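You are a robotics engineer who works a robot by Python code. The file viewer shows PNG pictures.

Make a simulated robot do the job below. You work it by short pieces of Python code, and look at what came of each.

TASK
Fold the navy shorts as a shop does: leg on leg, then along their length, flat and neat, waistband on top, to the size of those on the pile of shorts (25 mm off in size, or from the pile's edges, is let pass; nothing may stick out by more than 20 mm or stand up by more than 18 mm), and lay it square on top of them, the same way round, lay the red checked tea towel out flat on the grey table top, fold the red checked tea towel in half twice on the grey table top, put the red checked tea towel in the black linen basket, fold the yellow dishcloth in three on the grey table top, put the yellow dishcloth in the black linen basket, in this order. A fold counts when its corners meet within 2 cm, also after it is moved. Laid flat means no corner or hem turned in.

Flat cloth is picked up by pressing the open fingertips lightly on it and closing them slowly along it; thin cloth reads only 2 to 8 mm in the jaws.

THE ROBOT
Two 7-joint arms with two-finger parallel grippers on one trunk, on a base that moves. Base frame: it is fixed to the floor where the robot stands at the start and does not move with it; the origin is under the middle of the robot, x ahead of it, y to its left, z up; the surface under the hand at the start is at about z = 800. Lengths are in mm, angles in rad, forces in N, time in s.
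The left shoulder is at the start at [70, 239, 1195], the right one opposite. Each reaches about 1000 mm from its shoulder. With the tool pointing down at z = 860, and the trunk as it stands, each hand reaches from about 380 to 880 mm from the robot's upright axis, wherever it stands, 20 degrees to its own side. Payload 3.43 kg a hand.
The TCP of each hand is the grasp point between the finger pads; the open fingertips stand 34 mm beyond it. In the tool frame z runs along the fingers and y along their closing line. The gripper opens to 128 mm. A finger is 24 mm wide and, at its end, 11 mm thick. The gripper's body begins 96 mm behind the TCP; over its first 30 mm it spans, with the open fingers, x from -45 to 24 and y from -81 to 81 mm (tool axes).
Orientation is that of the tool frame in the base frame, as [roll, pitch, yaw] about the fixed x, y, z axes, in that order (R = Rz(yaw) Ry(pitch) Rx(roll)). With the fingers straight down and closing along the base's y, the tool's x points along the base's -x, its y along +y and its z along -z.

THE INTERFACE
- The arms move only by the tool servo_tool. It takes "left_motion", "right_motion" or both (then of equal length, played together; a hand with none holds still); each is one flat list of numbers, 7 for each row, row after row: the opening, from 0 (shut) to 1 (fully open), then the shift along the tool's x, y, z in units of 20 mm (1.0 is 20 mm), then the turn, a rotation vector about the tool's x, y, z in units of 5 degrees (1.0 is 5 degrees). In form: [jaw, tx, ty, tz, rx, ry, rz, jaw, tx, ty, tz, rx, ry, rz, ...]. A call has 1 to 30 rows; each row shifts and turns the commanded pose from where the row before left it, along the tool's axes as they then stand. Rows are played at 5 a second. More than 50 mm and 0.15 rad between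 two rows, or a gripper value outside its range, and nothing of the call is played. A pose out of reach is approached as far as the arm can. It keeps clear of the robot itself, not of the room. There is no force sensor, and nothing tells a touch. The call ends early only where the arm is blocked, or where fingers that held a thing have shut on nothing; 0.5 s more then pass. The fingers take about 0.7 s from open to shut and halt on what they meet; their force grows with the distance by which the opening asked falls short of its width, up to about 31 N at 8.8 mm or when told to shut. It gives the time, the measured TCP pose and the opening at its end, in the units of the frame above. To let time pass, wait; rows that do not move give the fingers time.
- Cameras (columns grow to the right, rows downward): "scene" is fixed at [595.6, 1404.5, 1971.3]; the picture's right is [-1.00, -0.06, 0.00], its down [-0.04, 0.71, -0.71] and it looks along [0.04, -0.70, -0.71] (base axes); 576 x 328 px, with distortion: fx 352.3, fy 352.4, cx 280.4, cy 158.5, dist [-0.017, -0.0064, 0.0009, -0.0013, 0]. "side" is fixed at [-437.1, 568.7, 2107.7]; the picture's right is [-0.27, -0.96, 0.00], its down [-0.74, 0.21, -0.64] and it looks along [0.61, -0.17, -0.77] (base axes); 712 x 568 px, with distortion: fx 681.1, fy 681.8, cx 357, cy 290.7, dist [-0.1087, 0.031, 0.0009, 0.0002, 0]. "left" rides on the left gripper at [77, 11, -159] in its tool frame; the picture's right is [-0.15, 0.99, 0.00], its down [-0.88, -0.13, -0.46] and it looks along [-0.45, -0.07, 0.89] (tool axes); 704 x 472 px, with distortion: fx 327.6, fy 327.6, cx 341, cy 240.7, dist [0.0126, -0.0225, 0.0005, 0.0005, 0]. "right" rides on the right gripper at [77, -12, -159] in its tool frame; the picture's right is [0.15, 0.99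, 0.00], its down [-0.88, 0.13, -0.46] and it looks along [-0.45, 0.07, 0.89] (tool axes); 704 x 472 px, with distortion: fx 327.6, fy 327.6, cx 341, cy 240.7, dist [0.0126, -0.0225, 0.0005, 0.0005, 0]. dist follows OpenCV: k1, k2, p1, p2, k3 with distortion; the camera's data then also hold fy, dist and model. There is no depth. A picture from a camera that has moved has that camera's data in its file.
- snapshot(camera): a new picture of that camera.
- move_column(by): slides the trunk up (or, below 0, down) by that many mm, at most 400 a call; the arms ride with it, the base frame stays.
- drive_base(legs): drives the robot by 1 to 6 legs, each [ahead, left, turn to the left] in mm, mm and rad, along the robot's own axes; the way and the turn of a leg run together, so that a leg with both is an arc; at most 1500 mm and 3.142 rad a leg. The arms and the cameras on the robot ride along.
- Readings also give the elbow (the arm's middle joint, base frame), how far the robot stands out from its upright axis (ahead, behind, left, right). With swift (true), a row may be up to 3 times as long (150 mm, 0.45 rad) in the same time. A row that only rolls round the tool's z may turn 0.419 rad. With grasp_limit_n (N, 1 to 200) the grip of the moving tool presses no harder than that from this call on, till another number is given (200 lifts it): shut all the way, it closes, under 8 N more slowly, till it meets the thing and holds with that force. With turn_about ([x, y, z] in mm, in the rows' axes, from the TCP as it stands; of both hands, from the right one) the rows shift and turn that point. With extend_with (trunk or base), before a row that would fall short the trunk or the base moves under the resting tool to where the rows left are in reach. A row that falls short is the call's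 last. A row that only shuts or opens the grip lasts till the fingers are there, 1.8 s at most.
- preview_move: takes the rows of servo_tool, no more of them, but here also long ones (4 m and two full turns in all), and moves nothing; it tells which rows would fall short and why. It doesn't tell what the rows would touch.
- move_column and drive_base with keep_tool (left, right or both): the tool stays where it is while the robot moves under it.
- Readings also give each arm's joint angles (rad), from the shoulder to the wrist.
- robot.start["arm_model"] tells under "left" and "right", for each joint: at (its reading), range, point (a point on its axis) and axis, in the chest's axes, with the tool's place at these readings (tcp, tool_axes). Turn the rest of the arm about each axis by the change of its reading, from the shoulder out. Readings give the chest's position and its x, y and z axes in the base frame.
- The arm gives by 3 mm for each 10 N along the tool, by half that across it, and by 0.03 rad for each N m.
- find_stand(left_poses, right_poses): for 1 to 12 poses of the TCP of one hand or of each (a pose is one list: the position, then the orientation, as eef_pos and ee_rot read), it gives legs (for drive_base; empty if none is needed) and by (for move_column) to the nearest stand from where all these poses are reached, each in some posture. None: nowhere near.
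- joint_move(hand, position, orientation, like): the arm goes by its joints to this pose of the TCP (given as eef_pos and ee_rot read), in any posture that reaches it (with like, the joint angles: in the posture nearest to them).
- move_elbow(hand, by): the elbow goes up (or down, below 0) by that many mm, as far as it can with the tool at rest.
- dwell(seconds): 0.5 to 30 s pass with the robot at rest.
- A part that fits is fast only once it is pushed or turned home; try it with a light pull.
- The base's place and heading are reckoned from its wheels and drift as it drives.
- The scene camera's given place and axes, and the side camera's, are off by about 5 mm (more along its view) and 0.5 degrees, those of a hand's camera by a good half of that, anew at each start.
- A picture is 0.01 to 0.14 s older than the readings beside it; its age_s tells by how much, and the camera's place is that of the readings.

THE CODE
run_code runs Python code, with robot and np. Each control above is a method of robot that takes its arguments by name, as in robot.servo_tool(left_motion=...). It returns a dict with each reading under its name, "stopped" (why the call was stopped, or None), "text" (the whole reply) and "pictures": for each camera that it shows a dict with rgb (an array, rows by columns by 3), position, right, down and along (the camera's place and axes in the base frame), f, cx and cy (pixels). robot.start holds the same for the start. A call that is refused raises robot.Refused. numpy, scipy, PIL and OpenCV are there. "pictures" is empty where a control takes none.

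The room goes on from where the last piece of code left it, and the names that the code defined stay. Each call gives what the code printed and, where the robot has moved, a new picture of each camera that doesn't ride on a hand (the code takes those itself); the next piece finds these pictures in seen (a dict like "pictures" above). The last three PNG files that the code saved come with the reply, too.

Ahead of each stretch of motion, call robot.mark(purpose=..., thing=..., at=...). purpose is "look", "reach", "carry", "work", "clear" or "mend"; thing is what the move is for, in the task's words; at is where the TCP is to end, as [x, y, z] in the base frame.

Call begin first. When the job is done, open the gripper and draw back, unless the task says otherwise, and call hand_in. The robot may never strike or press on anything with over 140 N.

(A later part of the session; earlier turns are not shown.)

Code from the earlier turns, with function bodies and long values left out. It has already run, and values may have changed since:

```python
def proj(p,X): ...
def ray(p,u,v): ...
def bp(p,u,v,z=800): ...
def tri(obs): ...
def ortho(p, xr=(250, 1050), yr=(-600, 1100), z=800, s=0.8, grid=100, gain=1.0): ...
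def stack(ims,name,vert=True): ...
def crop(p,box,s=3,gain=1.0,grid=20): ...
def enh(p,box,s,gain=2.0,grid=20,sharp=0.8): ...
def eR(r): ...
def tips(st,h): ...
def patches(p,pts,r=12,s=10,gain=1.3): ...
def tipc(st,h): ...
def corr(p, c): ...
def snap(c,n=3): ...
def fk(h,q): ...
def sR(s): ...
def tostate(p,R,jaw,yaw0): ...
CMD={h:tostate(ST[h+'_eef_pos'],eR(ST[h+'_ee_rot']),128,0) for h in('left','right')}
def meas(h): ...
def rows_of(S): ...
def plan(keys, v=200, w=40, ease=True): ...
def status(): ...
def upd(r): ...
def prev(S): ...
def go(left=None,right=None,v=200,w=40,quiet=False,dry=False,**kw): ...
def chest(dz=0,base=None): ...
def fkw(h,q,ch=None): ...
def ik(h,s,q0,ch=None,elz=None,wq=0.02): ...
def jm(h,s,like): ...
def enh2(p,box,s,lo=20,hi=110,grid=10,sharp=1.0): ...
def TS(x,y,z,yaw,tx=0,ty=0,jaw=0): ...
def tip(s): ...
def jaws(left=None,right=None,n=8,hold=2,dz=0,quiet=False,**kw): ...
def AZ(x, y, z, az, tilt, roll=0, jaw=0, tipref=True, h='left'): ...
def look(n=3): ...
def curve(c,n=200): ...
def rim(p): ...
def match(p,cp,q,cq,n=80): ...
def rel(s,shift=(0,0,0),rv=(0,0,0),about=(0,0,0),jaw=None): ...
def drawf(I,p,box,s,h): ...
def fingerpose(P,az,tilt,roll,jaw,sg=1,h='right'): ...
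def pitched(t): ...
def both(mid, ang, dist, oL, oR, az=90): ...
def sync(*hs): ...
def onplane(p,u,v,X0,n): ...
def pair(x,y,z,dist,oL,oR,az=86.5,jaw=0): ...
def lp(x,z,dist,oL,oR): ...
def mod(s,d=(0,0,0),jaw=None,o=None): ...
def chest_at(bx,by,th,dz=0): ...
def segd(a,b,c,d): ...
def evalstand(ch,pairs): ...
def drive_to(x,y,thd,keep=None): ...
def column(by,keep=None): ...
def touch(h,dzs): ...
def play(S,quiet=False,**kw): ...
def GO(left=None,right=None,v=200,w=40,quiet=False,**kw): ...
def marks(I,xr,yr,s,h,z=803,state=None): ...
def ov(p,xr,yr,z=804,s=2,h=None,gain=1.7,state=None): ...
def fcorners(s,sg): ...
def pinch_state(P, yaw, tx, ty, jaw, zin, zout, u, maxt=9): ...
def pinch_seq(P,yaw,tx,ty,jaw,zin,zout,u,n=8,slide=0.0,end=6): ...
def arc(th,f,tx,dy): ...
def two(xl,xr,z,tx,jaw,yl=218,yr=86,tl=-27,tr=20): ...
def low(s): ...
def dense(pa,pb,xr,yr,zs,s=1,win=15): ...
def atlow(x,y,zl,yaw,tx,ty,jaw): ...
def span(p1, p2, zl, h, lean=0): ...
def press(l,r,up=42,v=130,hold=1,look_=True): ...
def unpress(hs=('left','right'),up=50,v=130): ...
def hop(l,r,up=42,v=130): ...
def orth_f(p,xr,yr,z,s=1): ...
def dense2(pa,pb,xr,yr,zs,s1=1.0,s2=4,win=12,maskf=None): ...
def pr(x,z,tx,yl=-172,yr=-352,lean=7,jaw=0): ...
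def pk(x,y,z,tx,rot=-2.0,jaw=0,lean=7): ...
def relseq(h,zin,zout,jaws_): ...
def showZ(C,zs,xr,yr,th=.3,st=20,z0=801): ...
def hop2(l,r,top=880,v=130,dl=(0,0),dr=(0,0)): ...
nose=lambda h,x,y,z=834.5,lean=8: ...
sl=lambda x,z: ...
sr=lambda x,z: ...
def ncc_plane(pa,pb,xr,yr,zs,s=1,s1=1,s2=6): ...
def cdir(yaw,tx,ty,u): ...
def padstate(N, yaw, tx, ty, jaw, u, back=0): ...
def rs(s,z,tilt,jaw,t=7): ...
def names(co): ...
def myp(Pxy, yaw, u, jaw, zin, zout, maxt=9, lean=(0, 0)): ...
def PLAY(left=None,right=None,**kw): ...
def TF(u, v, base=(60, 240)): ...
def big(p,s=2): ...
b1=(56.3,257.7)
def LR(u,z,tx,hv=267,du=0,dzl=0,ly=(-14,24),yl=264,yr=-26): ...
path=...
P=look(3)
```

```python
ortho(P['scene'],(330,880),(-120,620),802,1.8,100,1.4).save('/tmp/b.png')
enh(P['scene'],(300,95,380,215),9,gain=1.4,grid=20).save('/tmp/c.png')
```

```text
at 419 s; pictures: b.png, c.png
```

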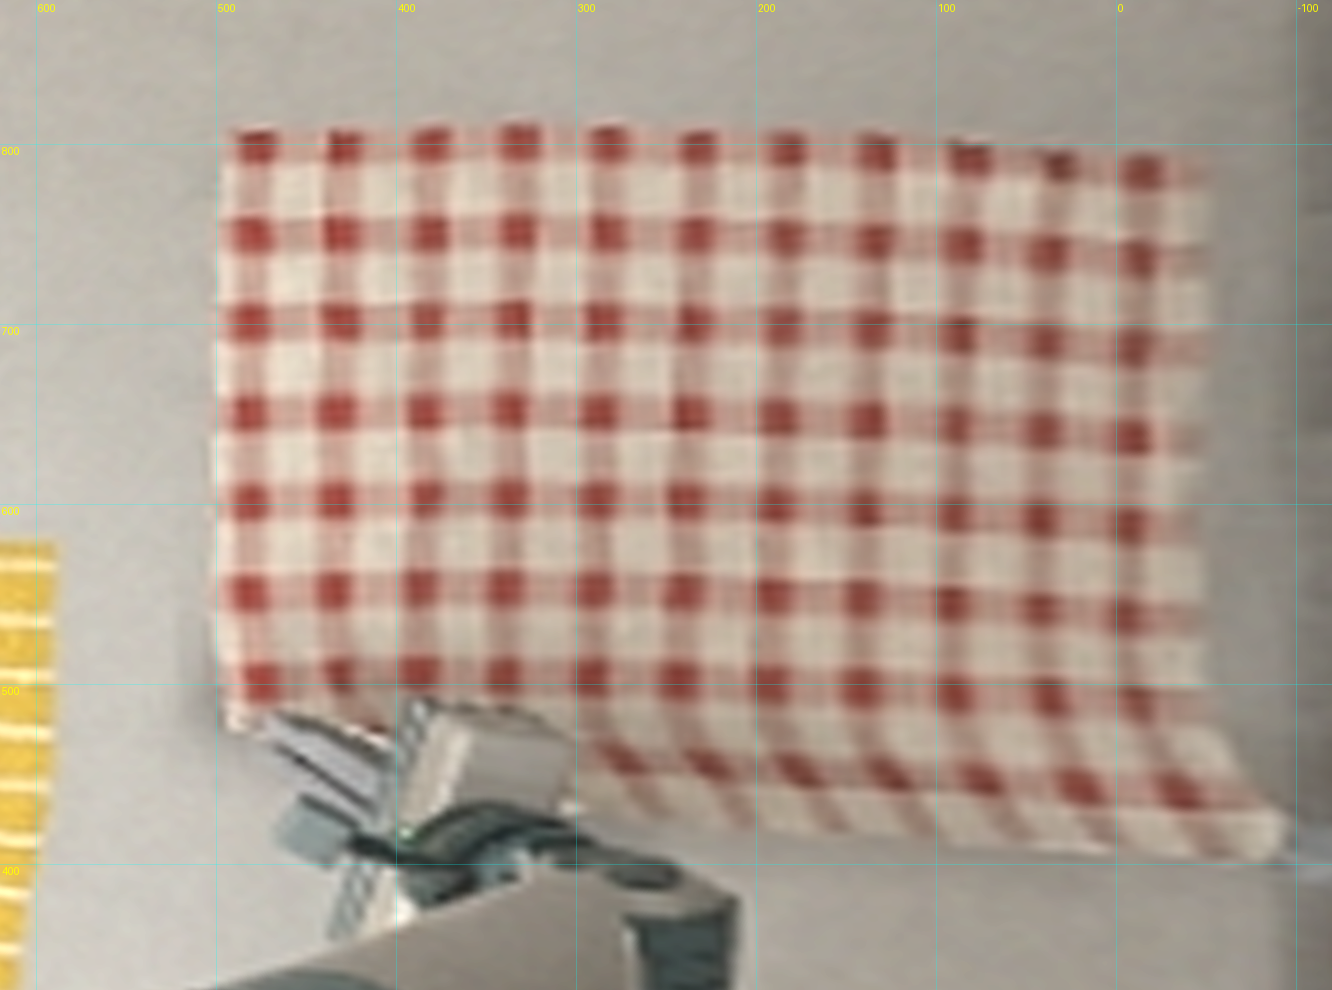

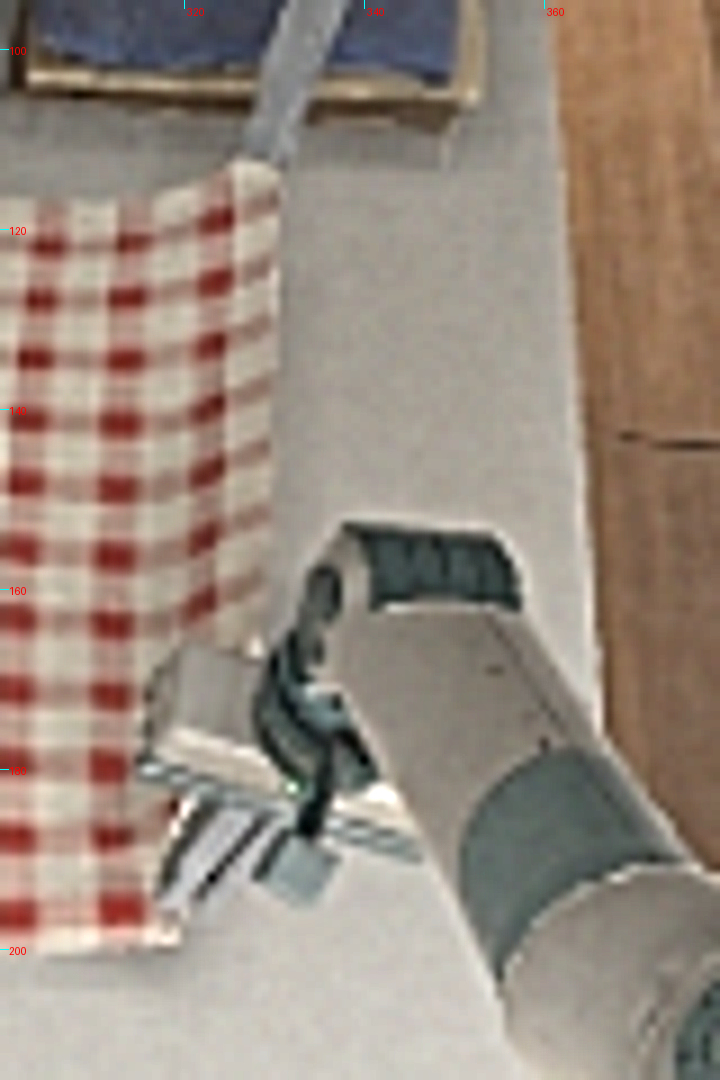

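```python
le=atlow(*TF(376,267,b1),803.5,264,12,-6,0); re=atlow(*TF(358,-267,b1),803.5,-22,10,18,0)
GO(left=[le],right=[re],v=60,w=30,quiet=True)
robot.mark(purpose="clear",thing="red checked tea towel",at=[float(v) for v in le[:3]])
lo=atlow(*TF(372,267,b1),806,264,6,-6,44); ro=atlow(*TF(355,-274,b1),805,-22,10,18,24)
PLAY(left=[le+(lo-le)*f for f in (.2,.4,.6,.8,1,1)],right=[re+(ro-re)*f for f in (.2,.4,.6,.8,1,1)])
P=look(3)
stack([enh(P['left'],(240,110,460,330),3.4,gain=1.4,grid=20),enh(P['right'],(240,110,460,330),3.4,gain=1.4,grid=20)],'/tmp/a.png',vert=False)
enh(P['scene'],(300,95,380,215),9,gain=1.4,grid=20).save('/tmp/c.png')
```

```text
left meas [440.5 506.8 843.9 264.    6.2  -6.2  44.3] err [ 0.6  1.1 -0.8  0.   0.2 -0.2] q [ 0.8   1.1  -1.51  2.35 -2.36  1.25  2.86] elb [323.0, 848.0, 1162.0]
right meas [388.8 -45.4 846.4 -22.    9.7  17.8  24.1] err [ 0.2  1.9  0.5  0.  -0.3 -0.2] q [ 0.95  1.26 -1.79  2.35 -2.39  0.83 -1.51] elb [218.0, -392.0, 1218.0]
t 422.9 chest [60.5, 255.5, 1316.7] base [56.3, 257.8, -0.057]
at 423 s; pictures: scene, side, a.png, c.png
```

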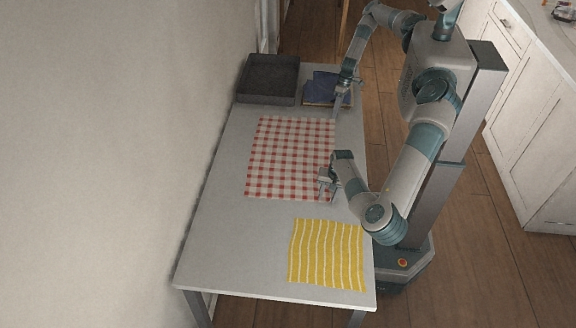

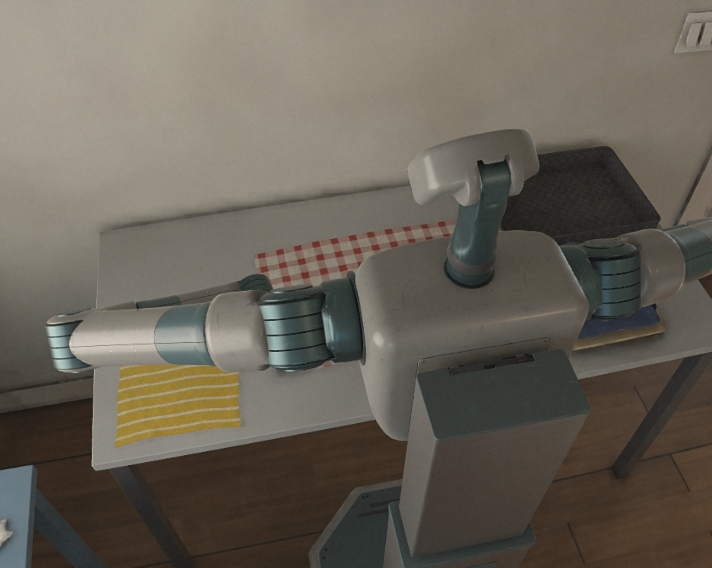

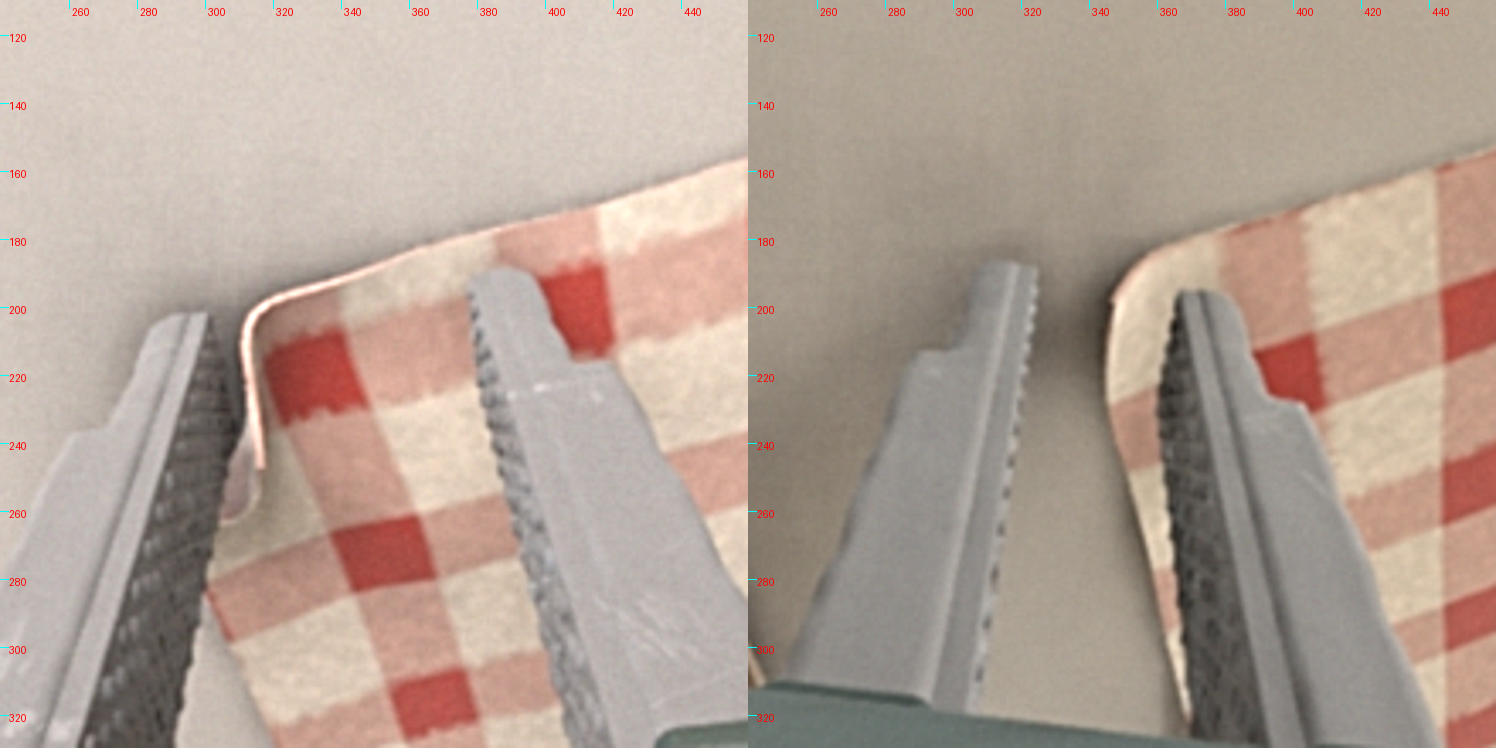

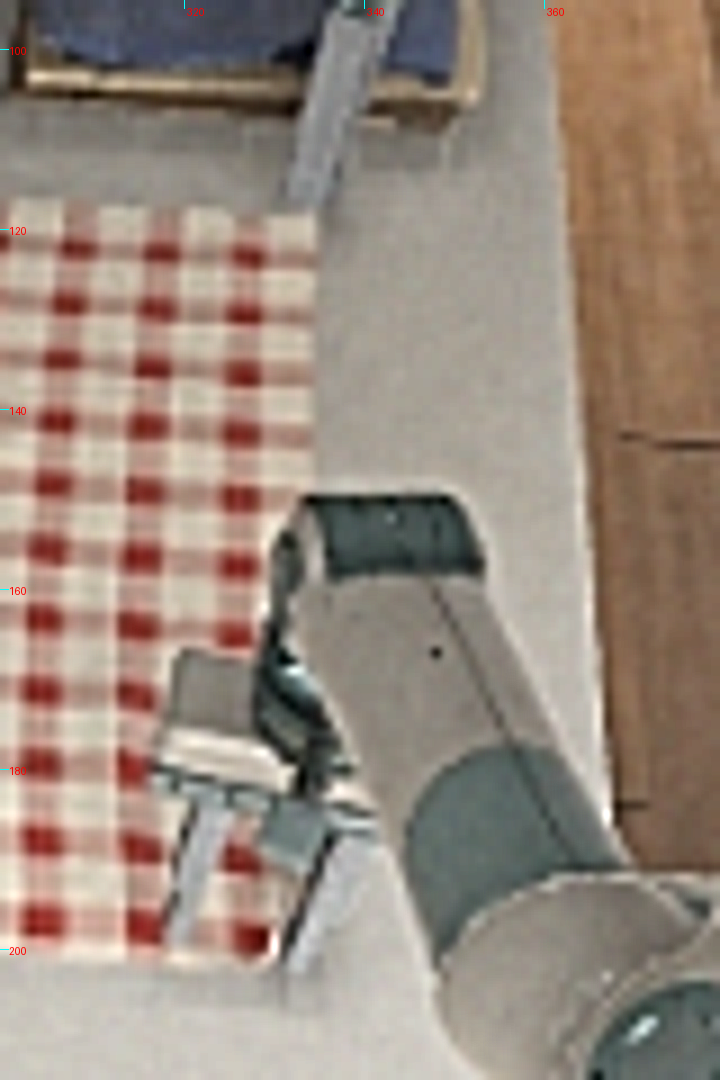

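```python
robot.mark(purpose="work",thing="red checked tea towel",at=[float(v) for v in atlow(*TF(325,264,b1),804,264,-2,-2,44)[:3]])
l1=atlow(*TF(350,264,b1),805.5,264,0,-3,44); l2=atlow(*TF(322,264,b1),804,264,-2,-2,44)
r1=atlow(*TF(350,-279,b1),805,-30,5,9,20); r2=atlow(*TF(345,-286,b1),803.5,-36,0,0,14)
go(left=[l1,l2],right=[r1,r2],dry=True)
GO(left=[l1,l2],right=[r1,r2],v=45,w=25,quiet=True)
P=look(3)
stack([enh(P['left'],(240,110,460,330),3.4,gain=1.4,grid=20),enh(P['right'],(240,110,460,330),3.4,gain=1.4,grid=20)],'/tmp/a.png',vert=False)
```

```text
preview 5 rows: every row is in reach
at 425 s; pictures: scene, side, a.png
```

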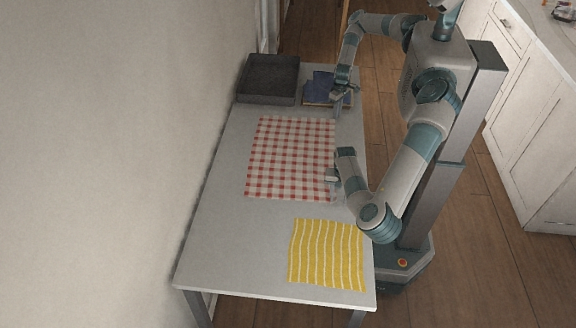

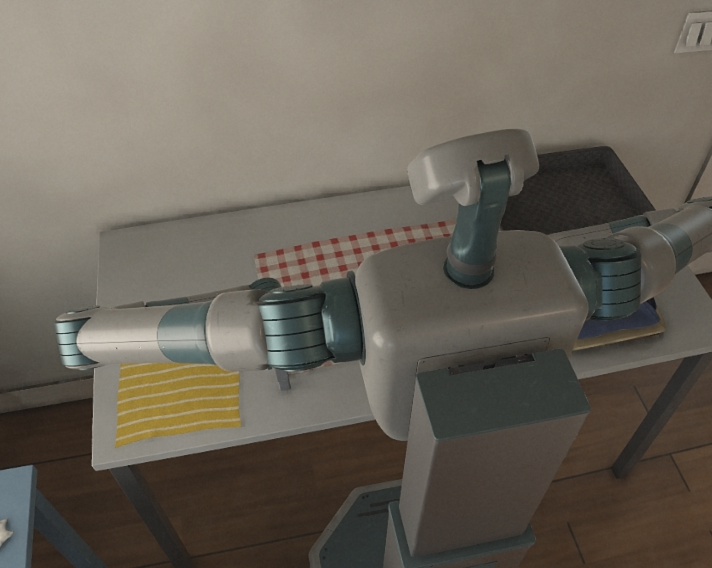

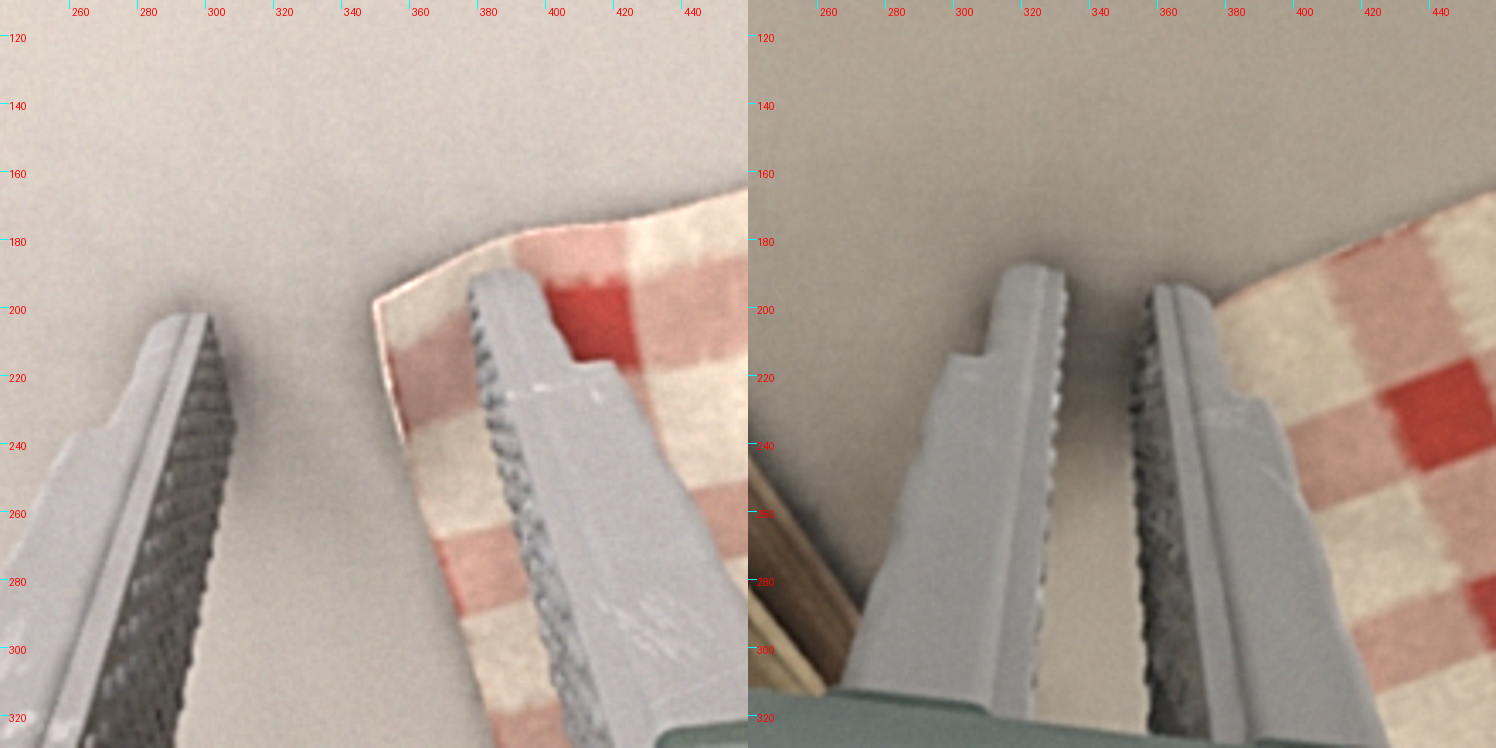

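```python
l3=atlow(*TF(309,264,b1),803.5,264,-1,-1,44); l4=atlow(*TF(308,264,b1),801.0,264,-1,-1,44)
r3=atlow(*TF(346,-283,b1),803.5,-36,0,0,14); r4=atlow(*TF(346,-283,b1),801.0,-36,0,0,14)
GO(left=[l3,l4],right=[r3,r4],v=25,w=25,quiet=True); status()
robot.mark(purpose="clear",thing="red checked tea towel",at=[float(v) for v in TS(*TF(400,275,b1),920,266,0,0,44)[:3]])
GO(left=[TS(*TF(312,266,b1),835,264,0,-1,44),TS(*TF(400,275,b1),920,266,0,-4,44)],right=[TS(*TF(346,-283,b1),835,-42,0,0,20),TS(*TF(410,-270,b1),920,-75,0,4,44)],v=140,w=50)
P=look(3); TFLAT=P
stack([big(P['left'],1),big(P['right'],1)],'/tmp/a.png',vert=False)
ortho(P['scene'],(330,880),(-120,620),802,1.8,100,1.4).save('/tmp/b.png')
stack([ortho(P['left'],(360,520),(400,560),802,4,20,1.4),ortho(P['right'],(340,500),(-90,70),802,4,20,1.4)],'/tmp/c.png',vert=False)
```

```text
left meas [381.2 504.7 836.4 264.3  -0.7  -0.9  44.6] err [1.2 1.1 0.6 0.3 0.3 0.1] q [ 0.77  1.05 -1.56  2.42 -2.34  1.41  2.95] elb [330.0, 836.0, 1143.0]
right meas [384.9 -43.4 836.1 -36.   -0.1  -0.2  14. ] err [-0.   1.9  1.1 -0.  -0.1 -0.2] q [ 0.99  1.04 -1.76  2.34 -2.28  1.32 -1.14] elb [294.0, -351.0, 1178.0]
t 426.1 chest [60.6, 255.5, 1316.8] base [56.4, 257.8, -0.057]
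left meas [473.2 511.8 953.8 266.   -0.1  -4.   44.3] err [ 1.3  0.9 -0.1  0.  -0.1 -0. ] q [ 1.04  1.1  -1.37  2.38 -1.92  1.48  2.82] elb [356.0, 847.0, 1210.0]
right meas [449.6 -36.  955.  -74.9  -0.3   4.1  45. ] err [ 0.   2.5  1.1  0.1 -0.3  0.1] q [ 1.17  1.07 -1.52  2.36 -1.89  1.43 -0.6 ] elb [309.0, -359.0, 1227.0]
t 428.2 chest [61.2, 255.7, 1316.6] base [56.3, 257.8, -0.057]
at 428 s; pictures: scene, side, a.png, b.png, c.png
```

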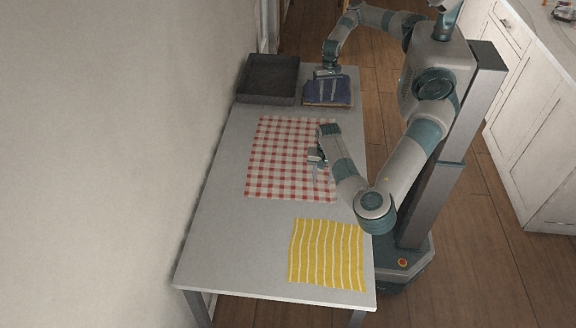

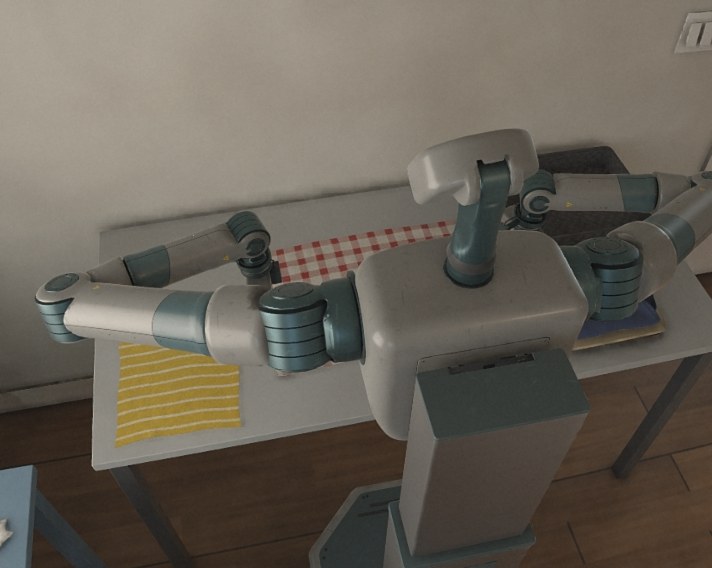

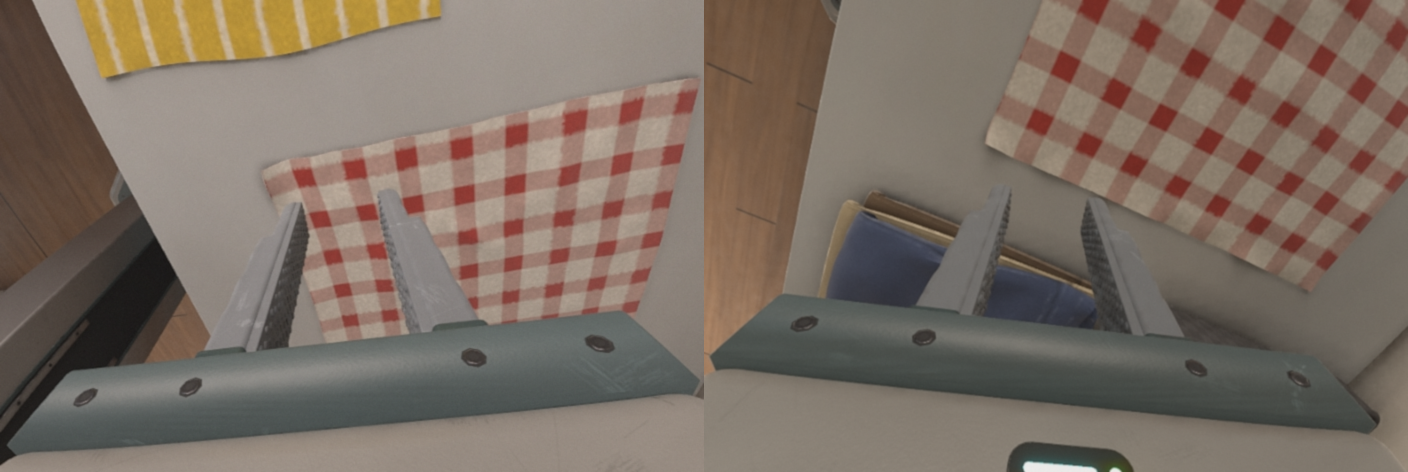

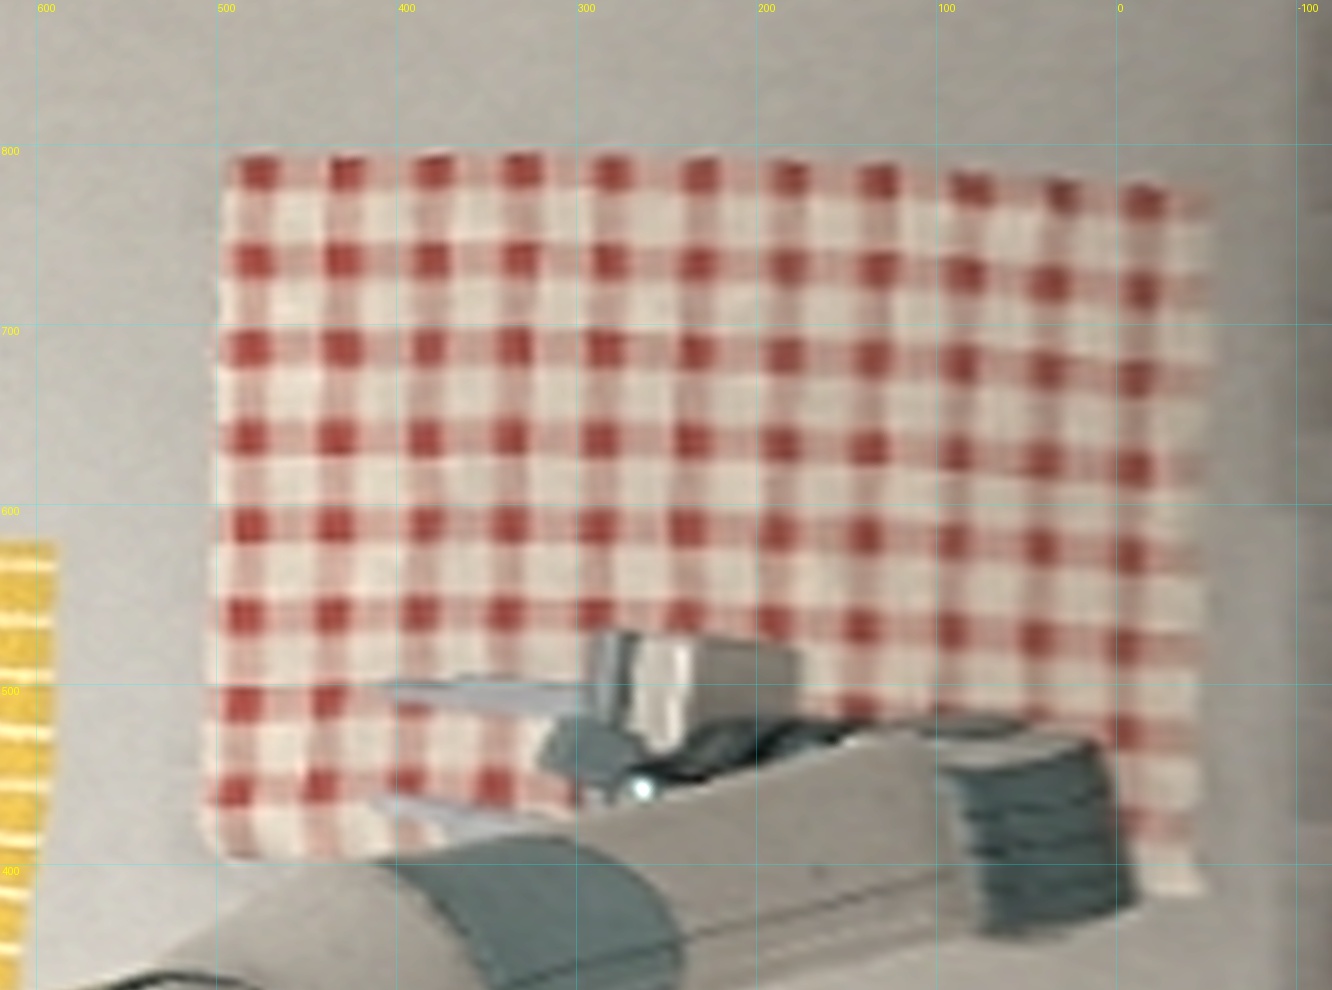

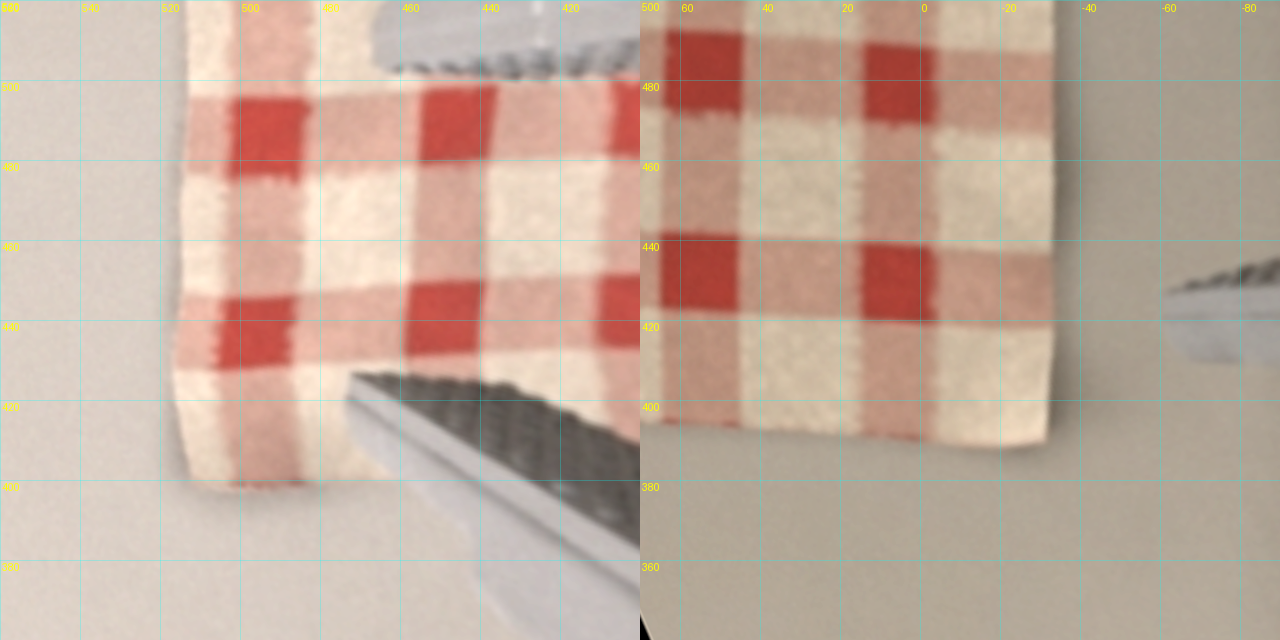

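```python
robot.mark(purpose="mend",thing="red checked tea towel",at=[float(v) for v in atlow(429,504,800.3,270,0,0,41)[:3]])
rh=TS(740,-35,900,-93,4,2,44); rc=CMD['right'].copy()
GO(left=[atlow(431,504,830,270,0,0,41),atlow(429,504,800.3,270,0,0,41)],right=[rc+(rh-rc)*.7,rh],v=170,w=40)
s=CMD['left'].copy()
def J(s,j,dz=0):
    s=np.array(s,float).copy(); s[6]=j; s[2]+=dz; return s
PLAY(left=[J(s,37.5),J(s,34),J(s,34),J(s,34)],quiet=True)
P=look(2); a=enh(P['left'],(240,110,460,330),3.4,gain=1.4,grid=20)
PLAY(left=[J(s,37.5),J(s,41),J(s,41),J(s,41,6),J(s,41,25)])
P=look(2); b=enh(P['left'],(240,110,460,330),3.4,gain=1.4,grid=20)
stack([a,b],'/tmp/a.png',vert=False)
ortho(P['left'],(360,520),(400,560),802,4,20,1.4).save('/tmp/c.png')
```

```text
left meas [430.2 505.2 836.  270.    0.1  -0.2  41.4] err [ 1.2  1.2  1.7  0.   0.1 -0.2] q [ 0.82  1.02 -1.51  2.32 -2.27  1.42  2.97] elb [346.0, 827.0, 1144.0]
right meas [737.5 -34.4 934.6 -93.1   4.    2.   45. ] err [-0.1  1.8  0.7 -0.1 -0.  -0. ] q [ 1.27  0.65 -1.45  1.44 -1.83  1.4  -0.79] elb [445.0, -240.0, 1212.0]
t 431.4 chest [62.0, 255.9, 1316.1] base [56.4, 257.8, -0.057]
left meas [430.  505.4 858.6 270.    0.1   0.2  40.7] err [ 1.   1.4 -0.7  0.   0.1  0.2] q [ 0.86  1.02 -1.51  2.36 -2.23  1.46  2.99] elb [351.0, 829.0, 1155.0]
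right meas [737.5 -34.5 934.8 -93.1   4.    2.   45. ] err [-0.1  1.7  0.9 -0.1 -0.  -0. ] q [ 1.26  0.65 -1.45  1.44 -1.83  1.4  -0.79] elb [445.0, -240.0, 1213.0]
t 434.1 chest [62.1, 255.9, 1316.7] base [56.3, 257.8, -0.057]
at 434 s; pictures: scene, side, a.png, c.png
```

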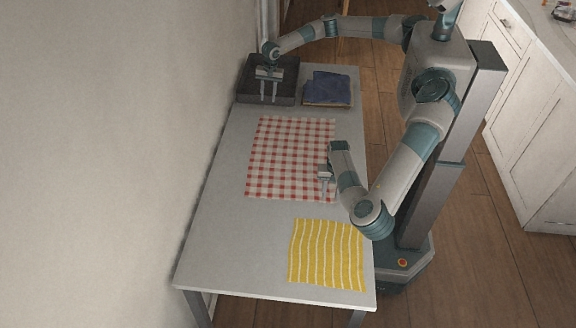

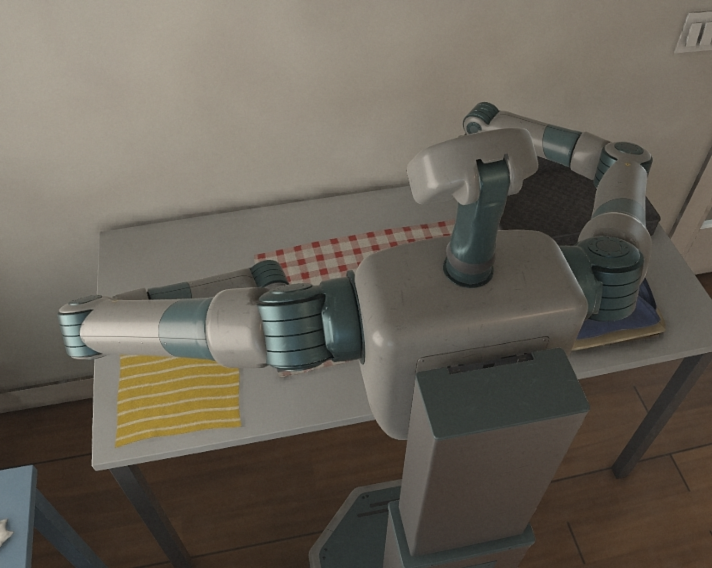

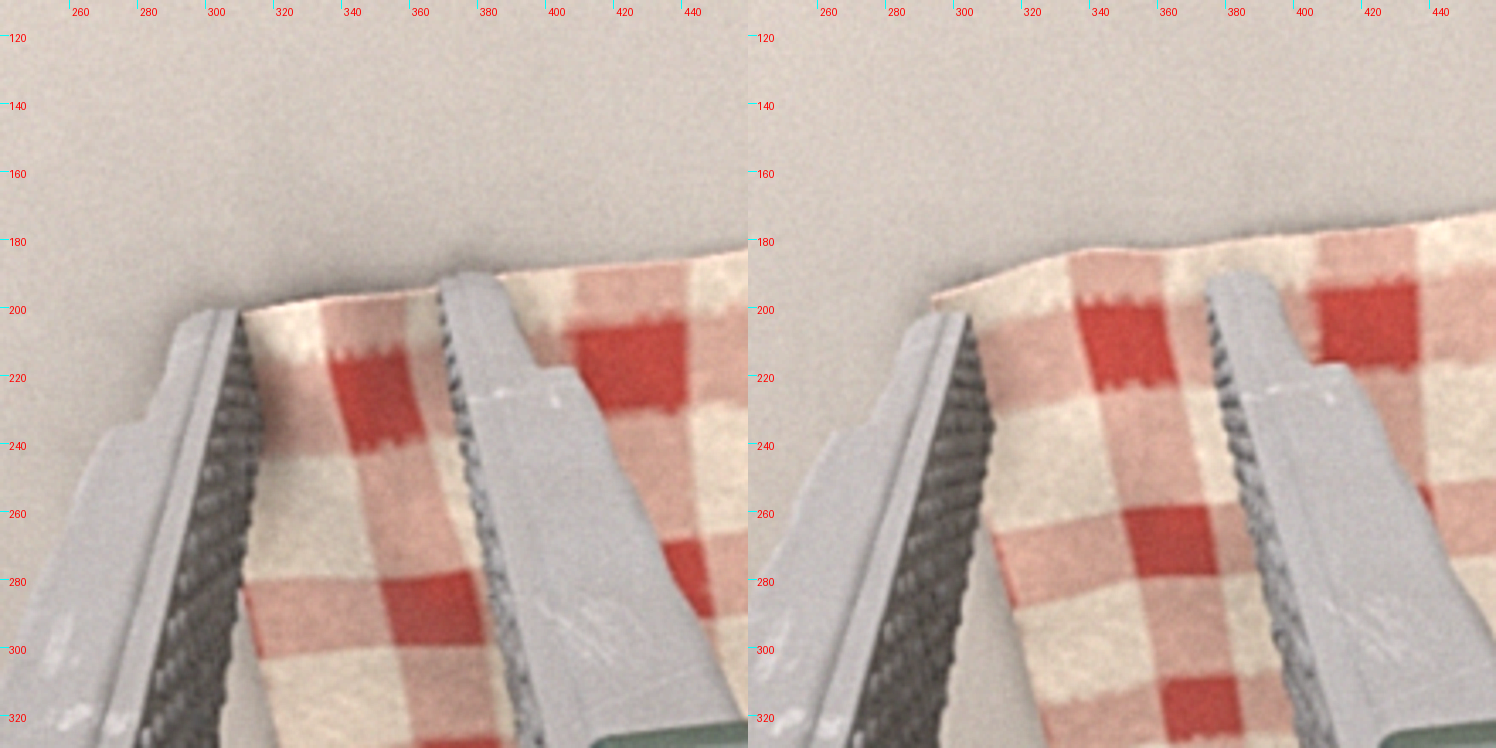

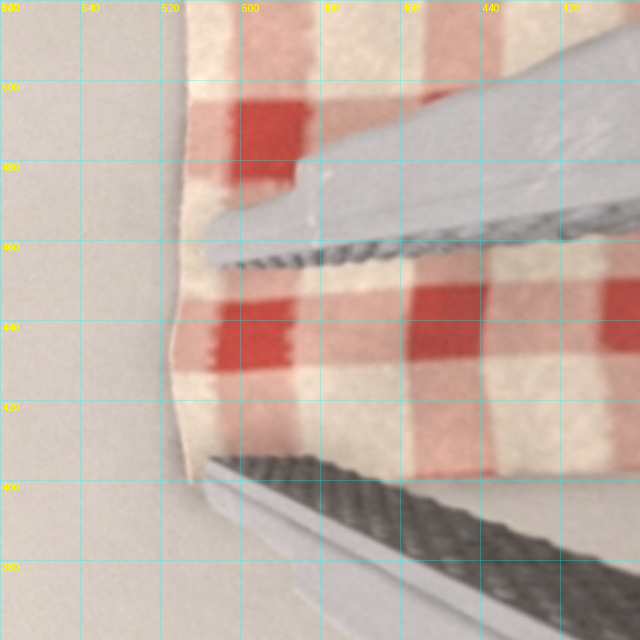

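```python
robot.mark(purpose="reach",thing="red checked tea towel",at=[775,492,835])
GO(left=[TS(470,504,875,269,1,-1,42),TS(755,494,880,267,3,-2,44)],v=260,w=40)
P=look(3); TF1=P
stack([ortho(P['left'],(660,840),(390,570),802,3.6,20,1.4),ortho(P['right'],(660,840),(-110,70),802,3.6,20,1.4)],'/tmp/c.png',vert=False)
ortho(P['scene'],(330,880),(-120,620),802,1.8,100,1.4).save('/tmp/b.png')
```

```text
left meas [754.2 496.9 913.  267.1   2.6  -2.1  43.6] err [ 1.   1.7 -0.9  0.1 -0.4 -0.1] q [ 1.18  0.69 -1.36  1.44 -1.87  1.42  2.31] elb [480.0, 722.0, 1190.0]
right meas [738.  -35.  934.4 -93.1   4.    2.   45. ] err [ 0.4  1.2  0.5 -0.1 -0.  -0. ] q [ 1.26  0.65 -1.45  1.44 -1.83  1.4  -0.79] elb [445.0, -241.0, 1213.0]
t 436.5 chest [63.6, 255.6, 1316.7] base [56.3, 257.8, -0.057]
at 437 s; pictures: scene, side, c.png, b.png
```

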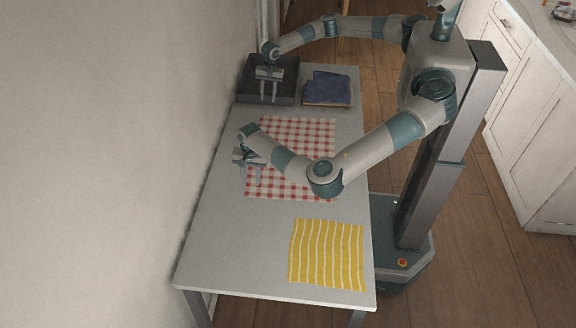

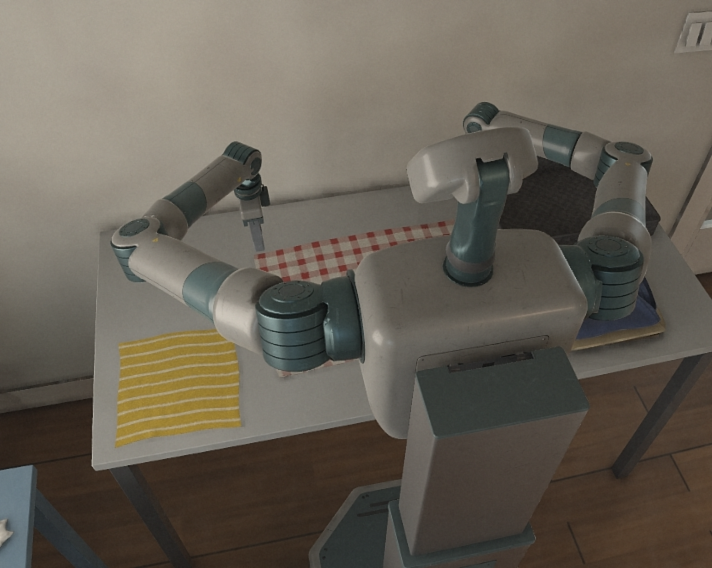

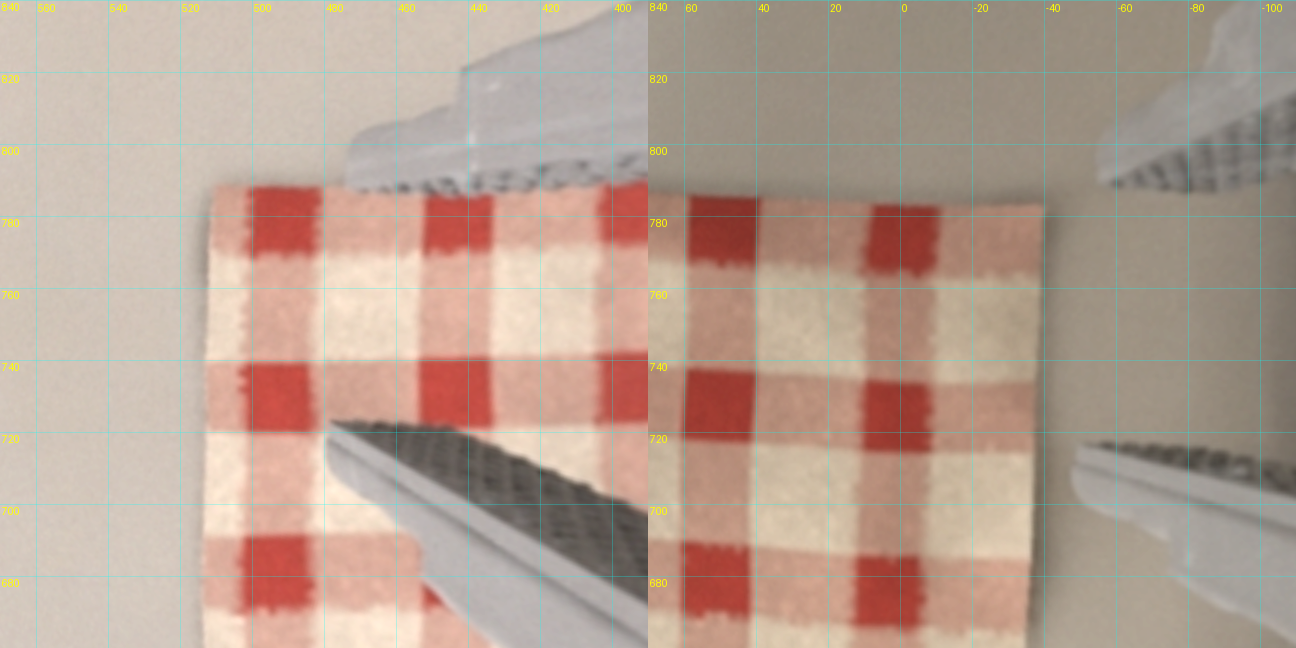

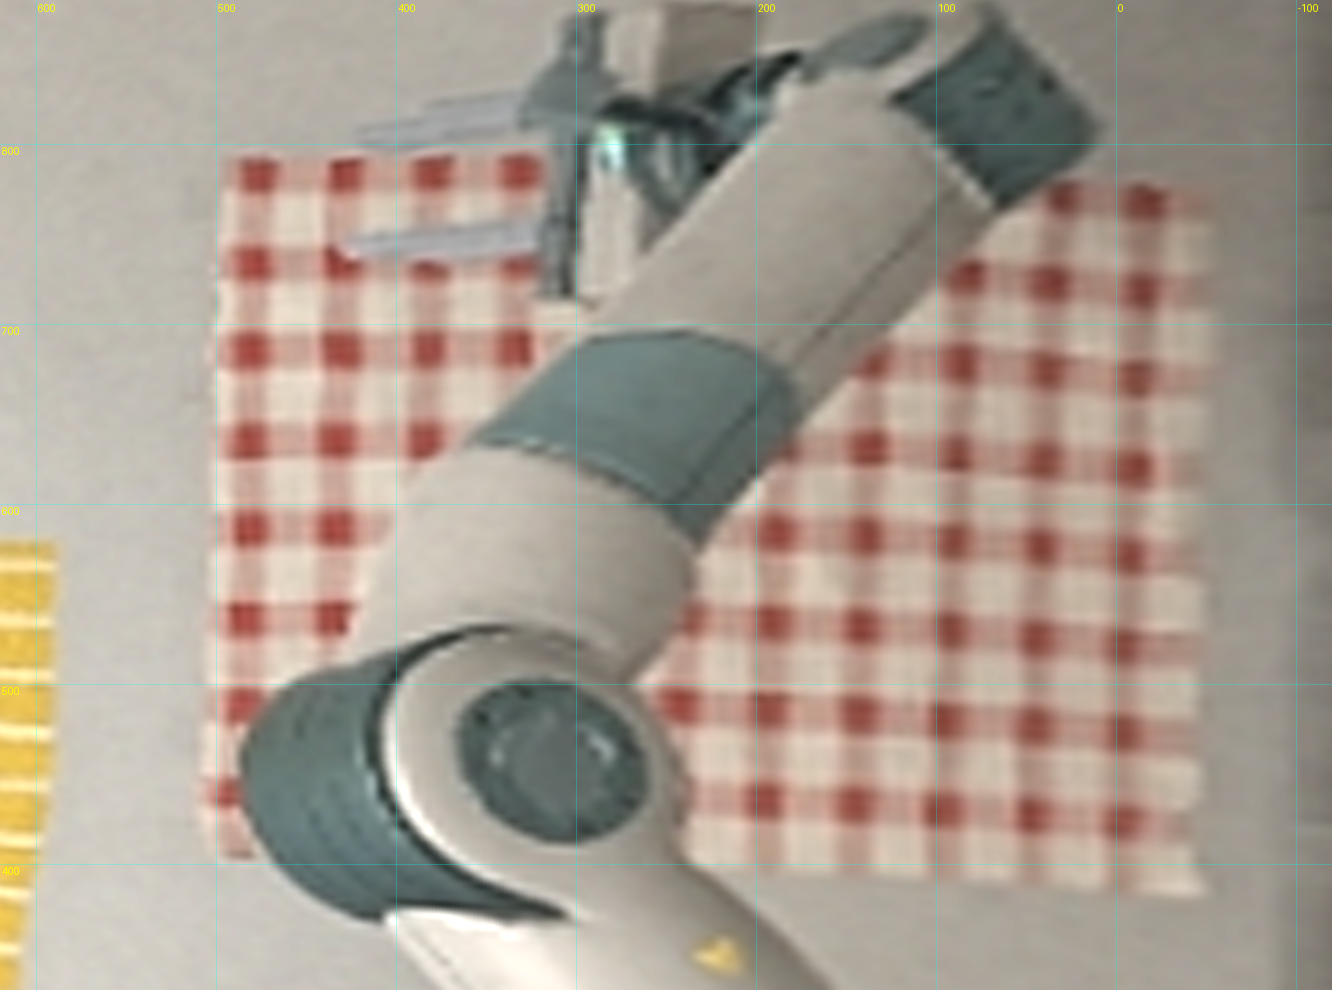

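```python
def pinch2(PL,yl,ul,PR,yr,ur,jaw=38,zin=800.8,zout=799.6,up=14,v=150,leanl=(0,0),leanr=(0,0),zinr=None,close=True):
    zr=zin if zinr is None else zinr
    sl=myp(PL,yl,ul,jaw,zin,zout,lean=leanl); sr=myp(PR,yr,ur,jaw,zr,zout,lean=leanr)
    GO(left=[J(sl,jaw,up)],right=[J(sr,jaw,up)],v=v,w=40,quiet=True)
    GO(left=[sl],right=[sr],v=35,w=40)
    if not close: return
    js=list(np.linspace(jaw,2,int(np.ceil((jaw-2)/4.6))+1)[1:])
    ql=[myp(PL,yl,ul,j,zin,zout+(0.8 if j<4 else 0),lean=leanl) for j in js]; qr=[myp(PR,yr,ur,j,zr,zout+(0.8 if j<4 else 0),lean=leanr) for j in js]
    PLAY(left=ql+[J(ql[-1],0)],right=qr+[J(qr[-1],0)])
def two(P,box=(240,110,460,330),s=3.4,name='/tmp/a.png',gain=1.4):
    stack([enh(P['left'],box,s,gain=gain,grid=20),enh(P['right'],box,s,gain=gain,grid=20)],name,vert=False)
pinch2((765.5,496.5),270,(-1,0),(761,-27),-92,(-1,0.035))
P=look(3); two(P)
```

```text
left meas [786.4 498.2 835.7 269.9  -1.6  -0.1  37.4] err [ 1.1  1.7  1.4 -0.1 -0.2 -0.1] q [ 1.13  0.53 -1.39  1.08 -1.87  1.37  2.17] elb [502.0, 660.0, 1158.0]
right meas [780.8 -26.9 835.4 -92.2  -1.6  -0.2  39.2] err [-0.   0.8  1.1 -0.2 -0.2 -0.2] q [ 1.19  0.41 -1.48  0.94 -1.81  1.33 -1.04] elb [483.0, -150.0, 1169.0]
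t 439.2 chest [63.1, 255.6, 1316.9] base [56.3, 257.8, -0.057]
left meas [769.3 497.6 836.2 269.8  -1.7   0.    0. ] err [ 1.8  1.1  1.4 -0.2  0.1  0. ] q [ 1.12  0.56 -1.39  1.17 -1.88  1.38  2.22] elb [495.0, 674.0, 1156.0]
right meas [763.6 -26.3 836.2 -92.2  -2.    0.2   8.3] err [ 0.6  0.8  1.4 -0.2 -0.2  0.2] q [ 1.18  0.46 -1.49  1.04 -1.81  1.34 -0.99] elb [474.0, -168.0, 1168.0]
t 446.2 chest [62.9, 255.7, 1316.8] base [56.4, 257.8, -0.057]
at 446 s; pictures: scene, side, a.png
```

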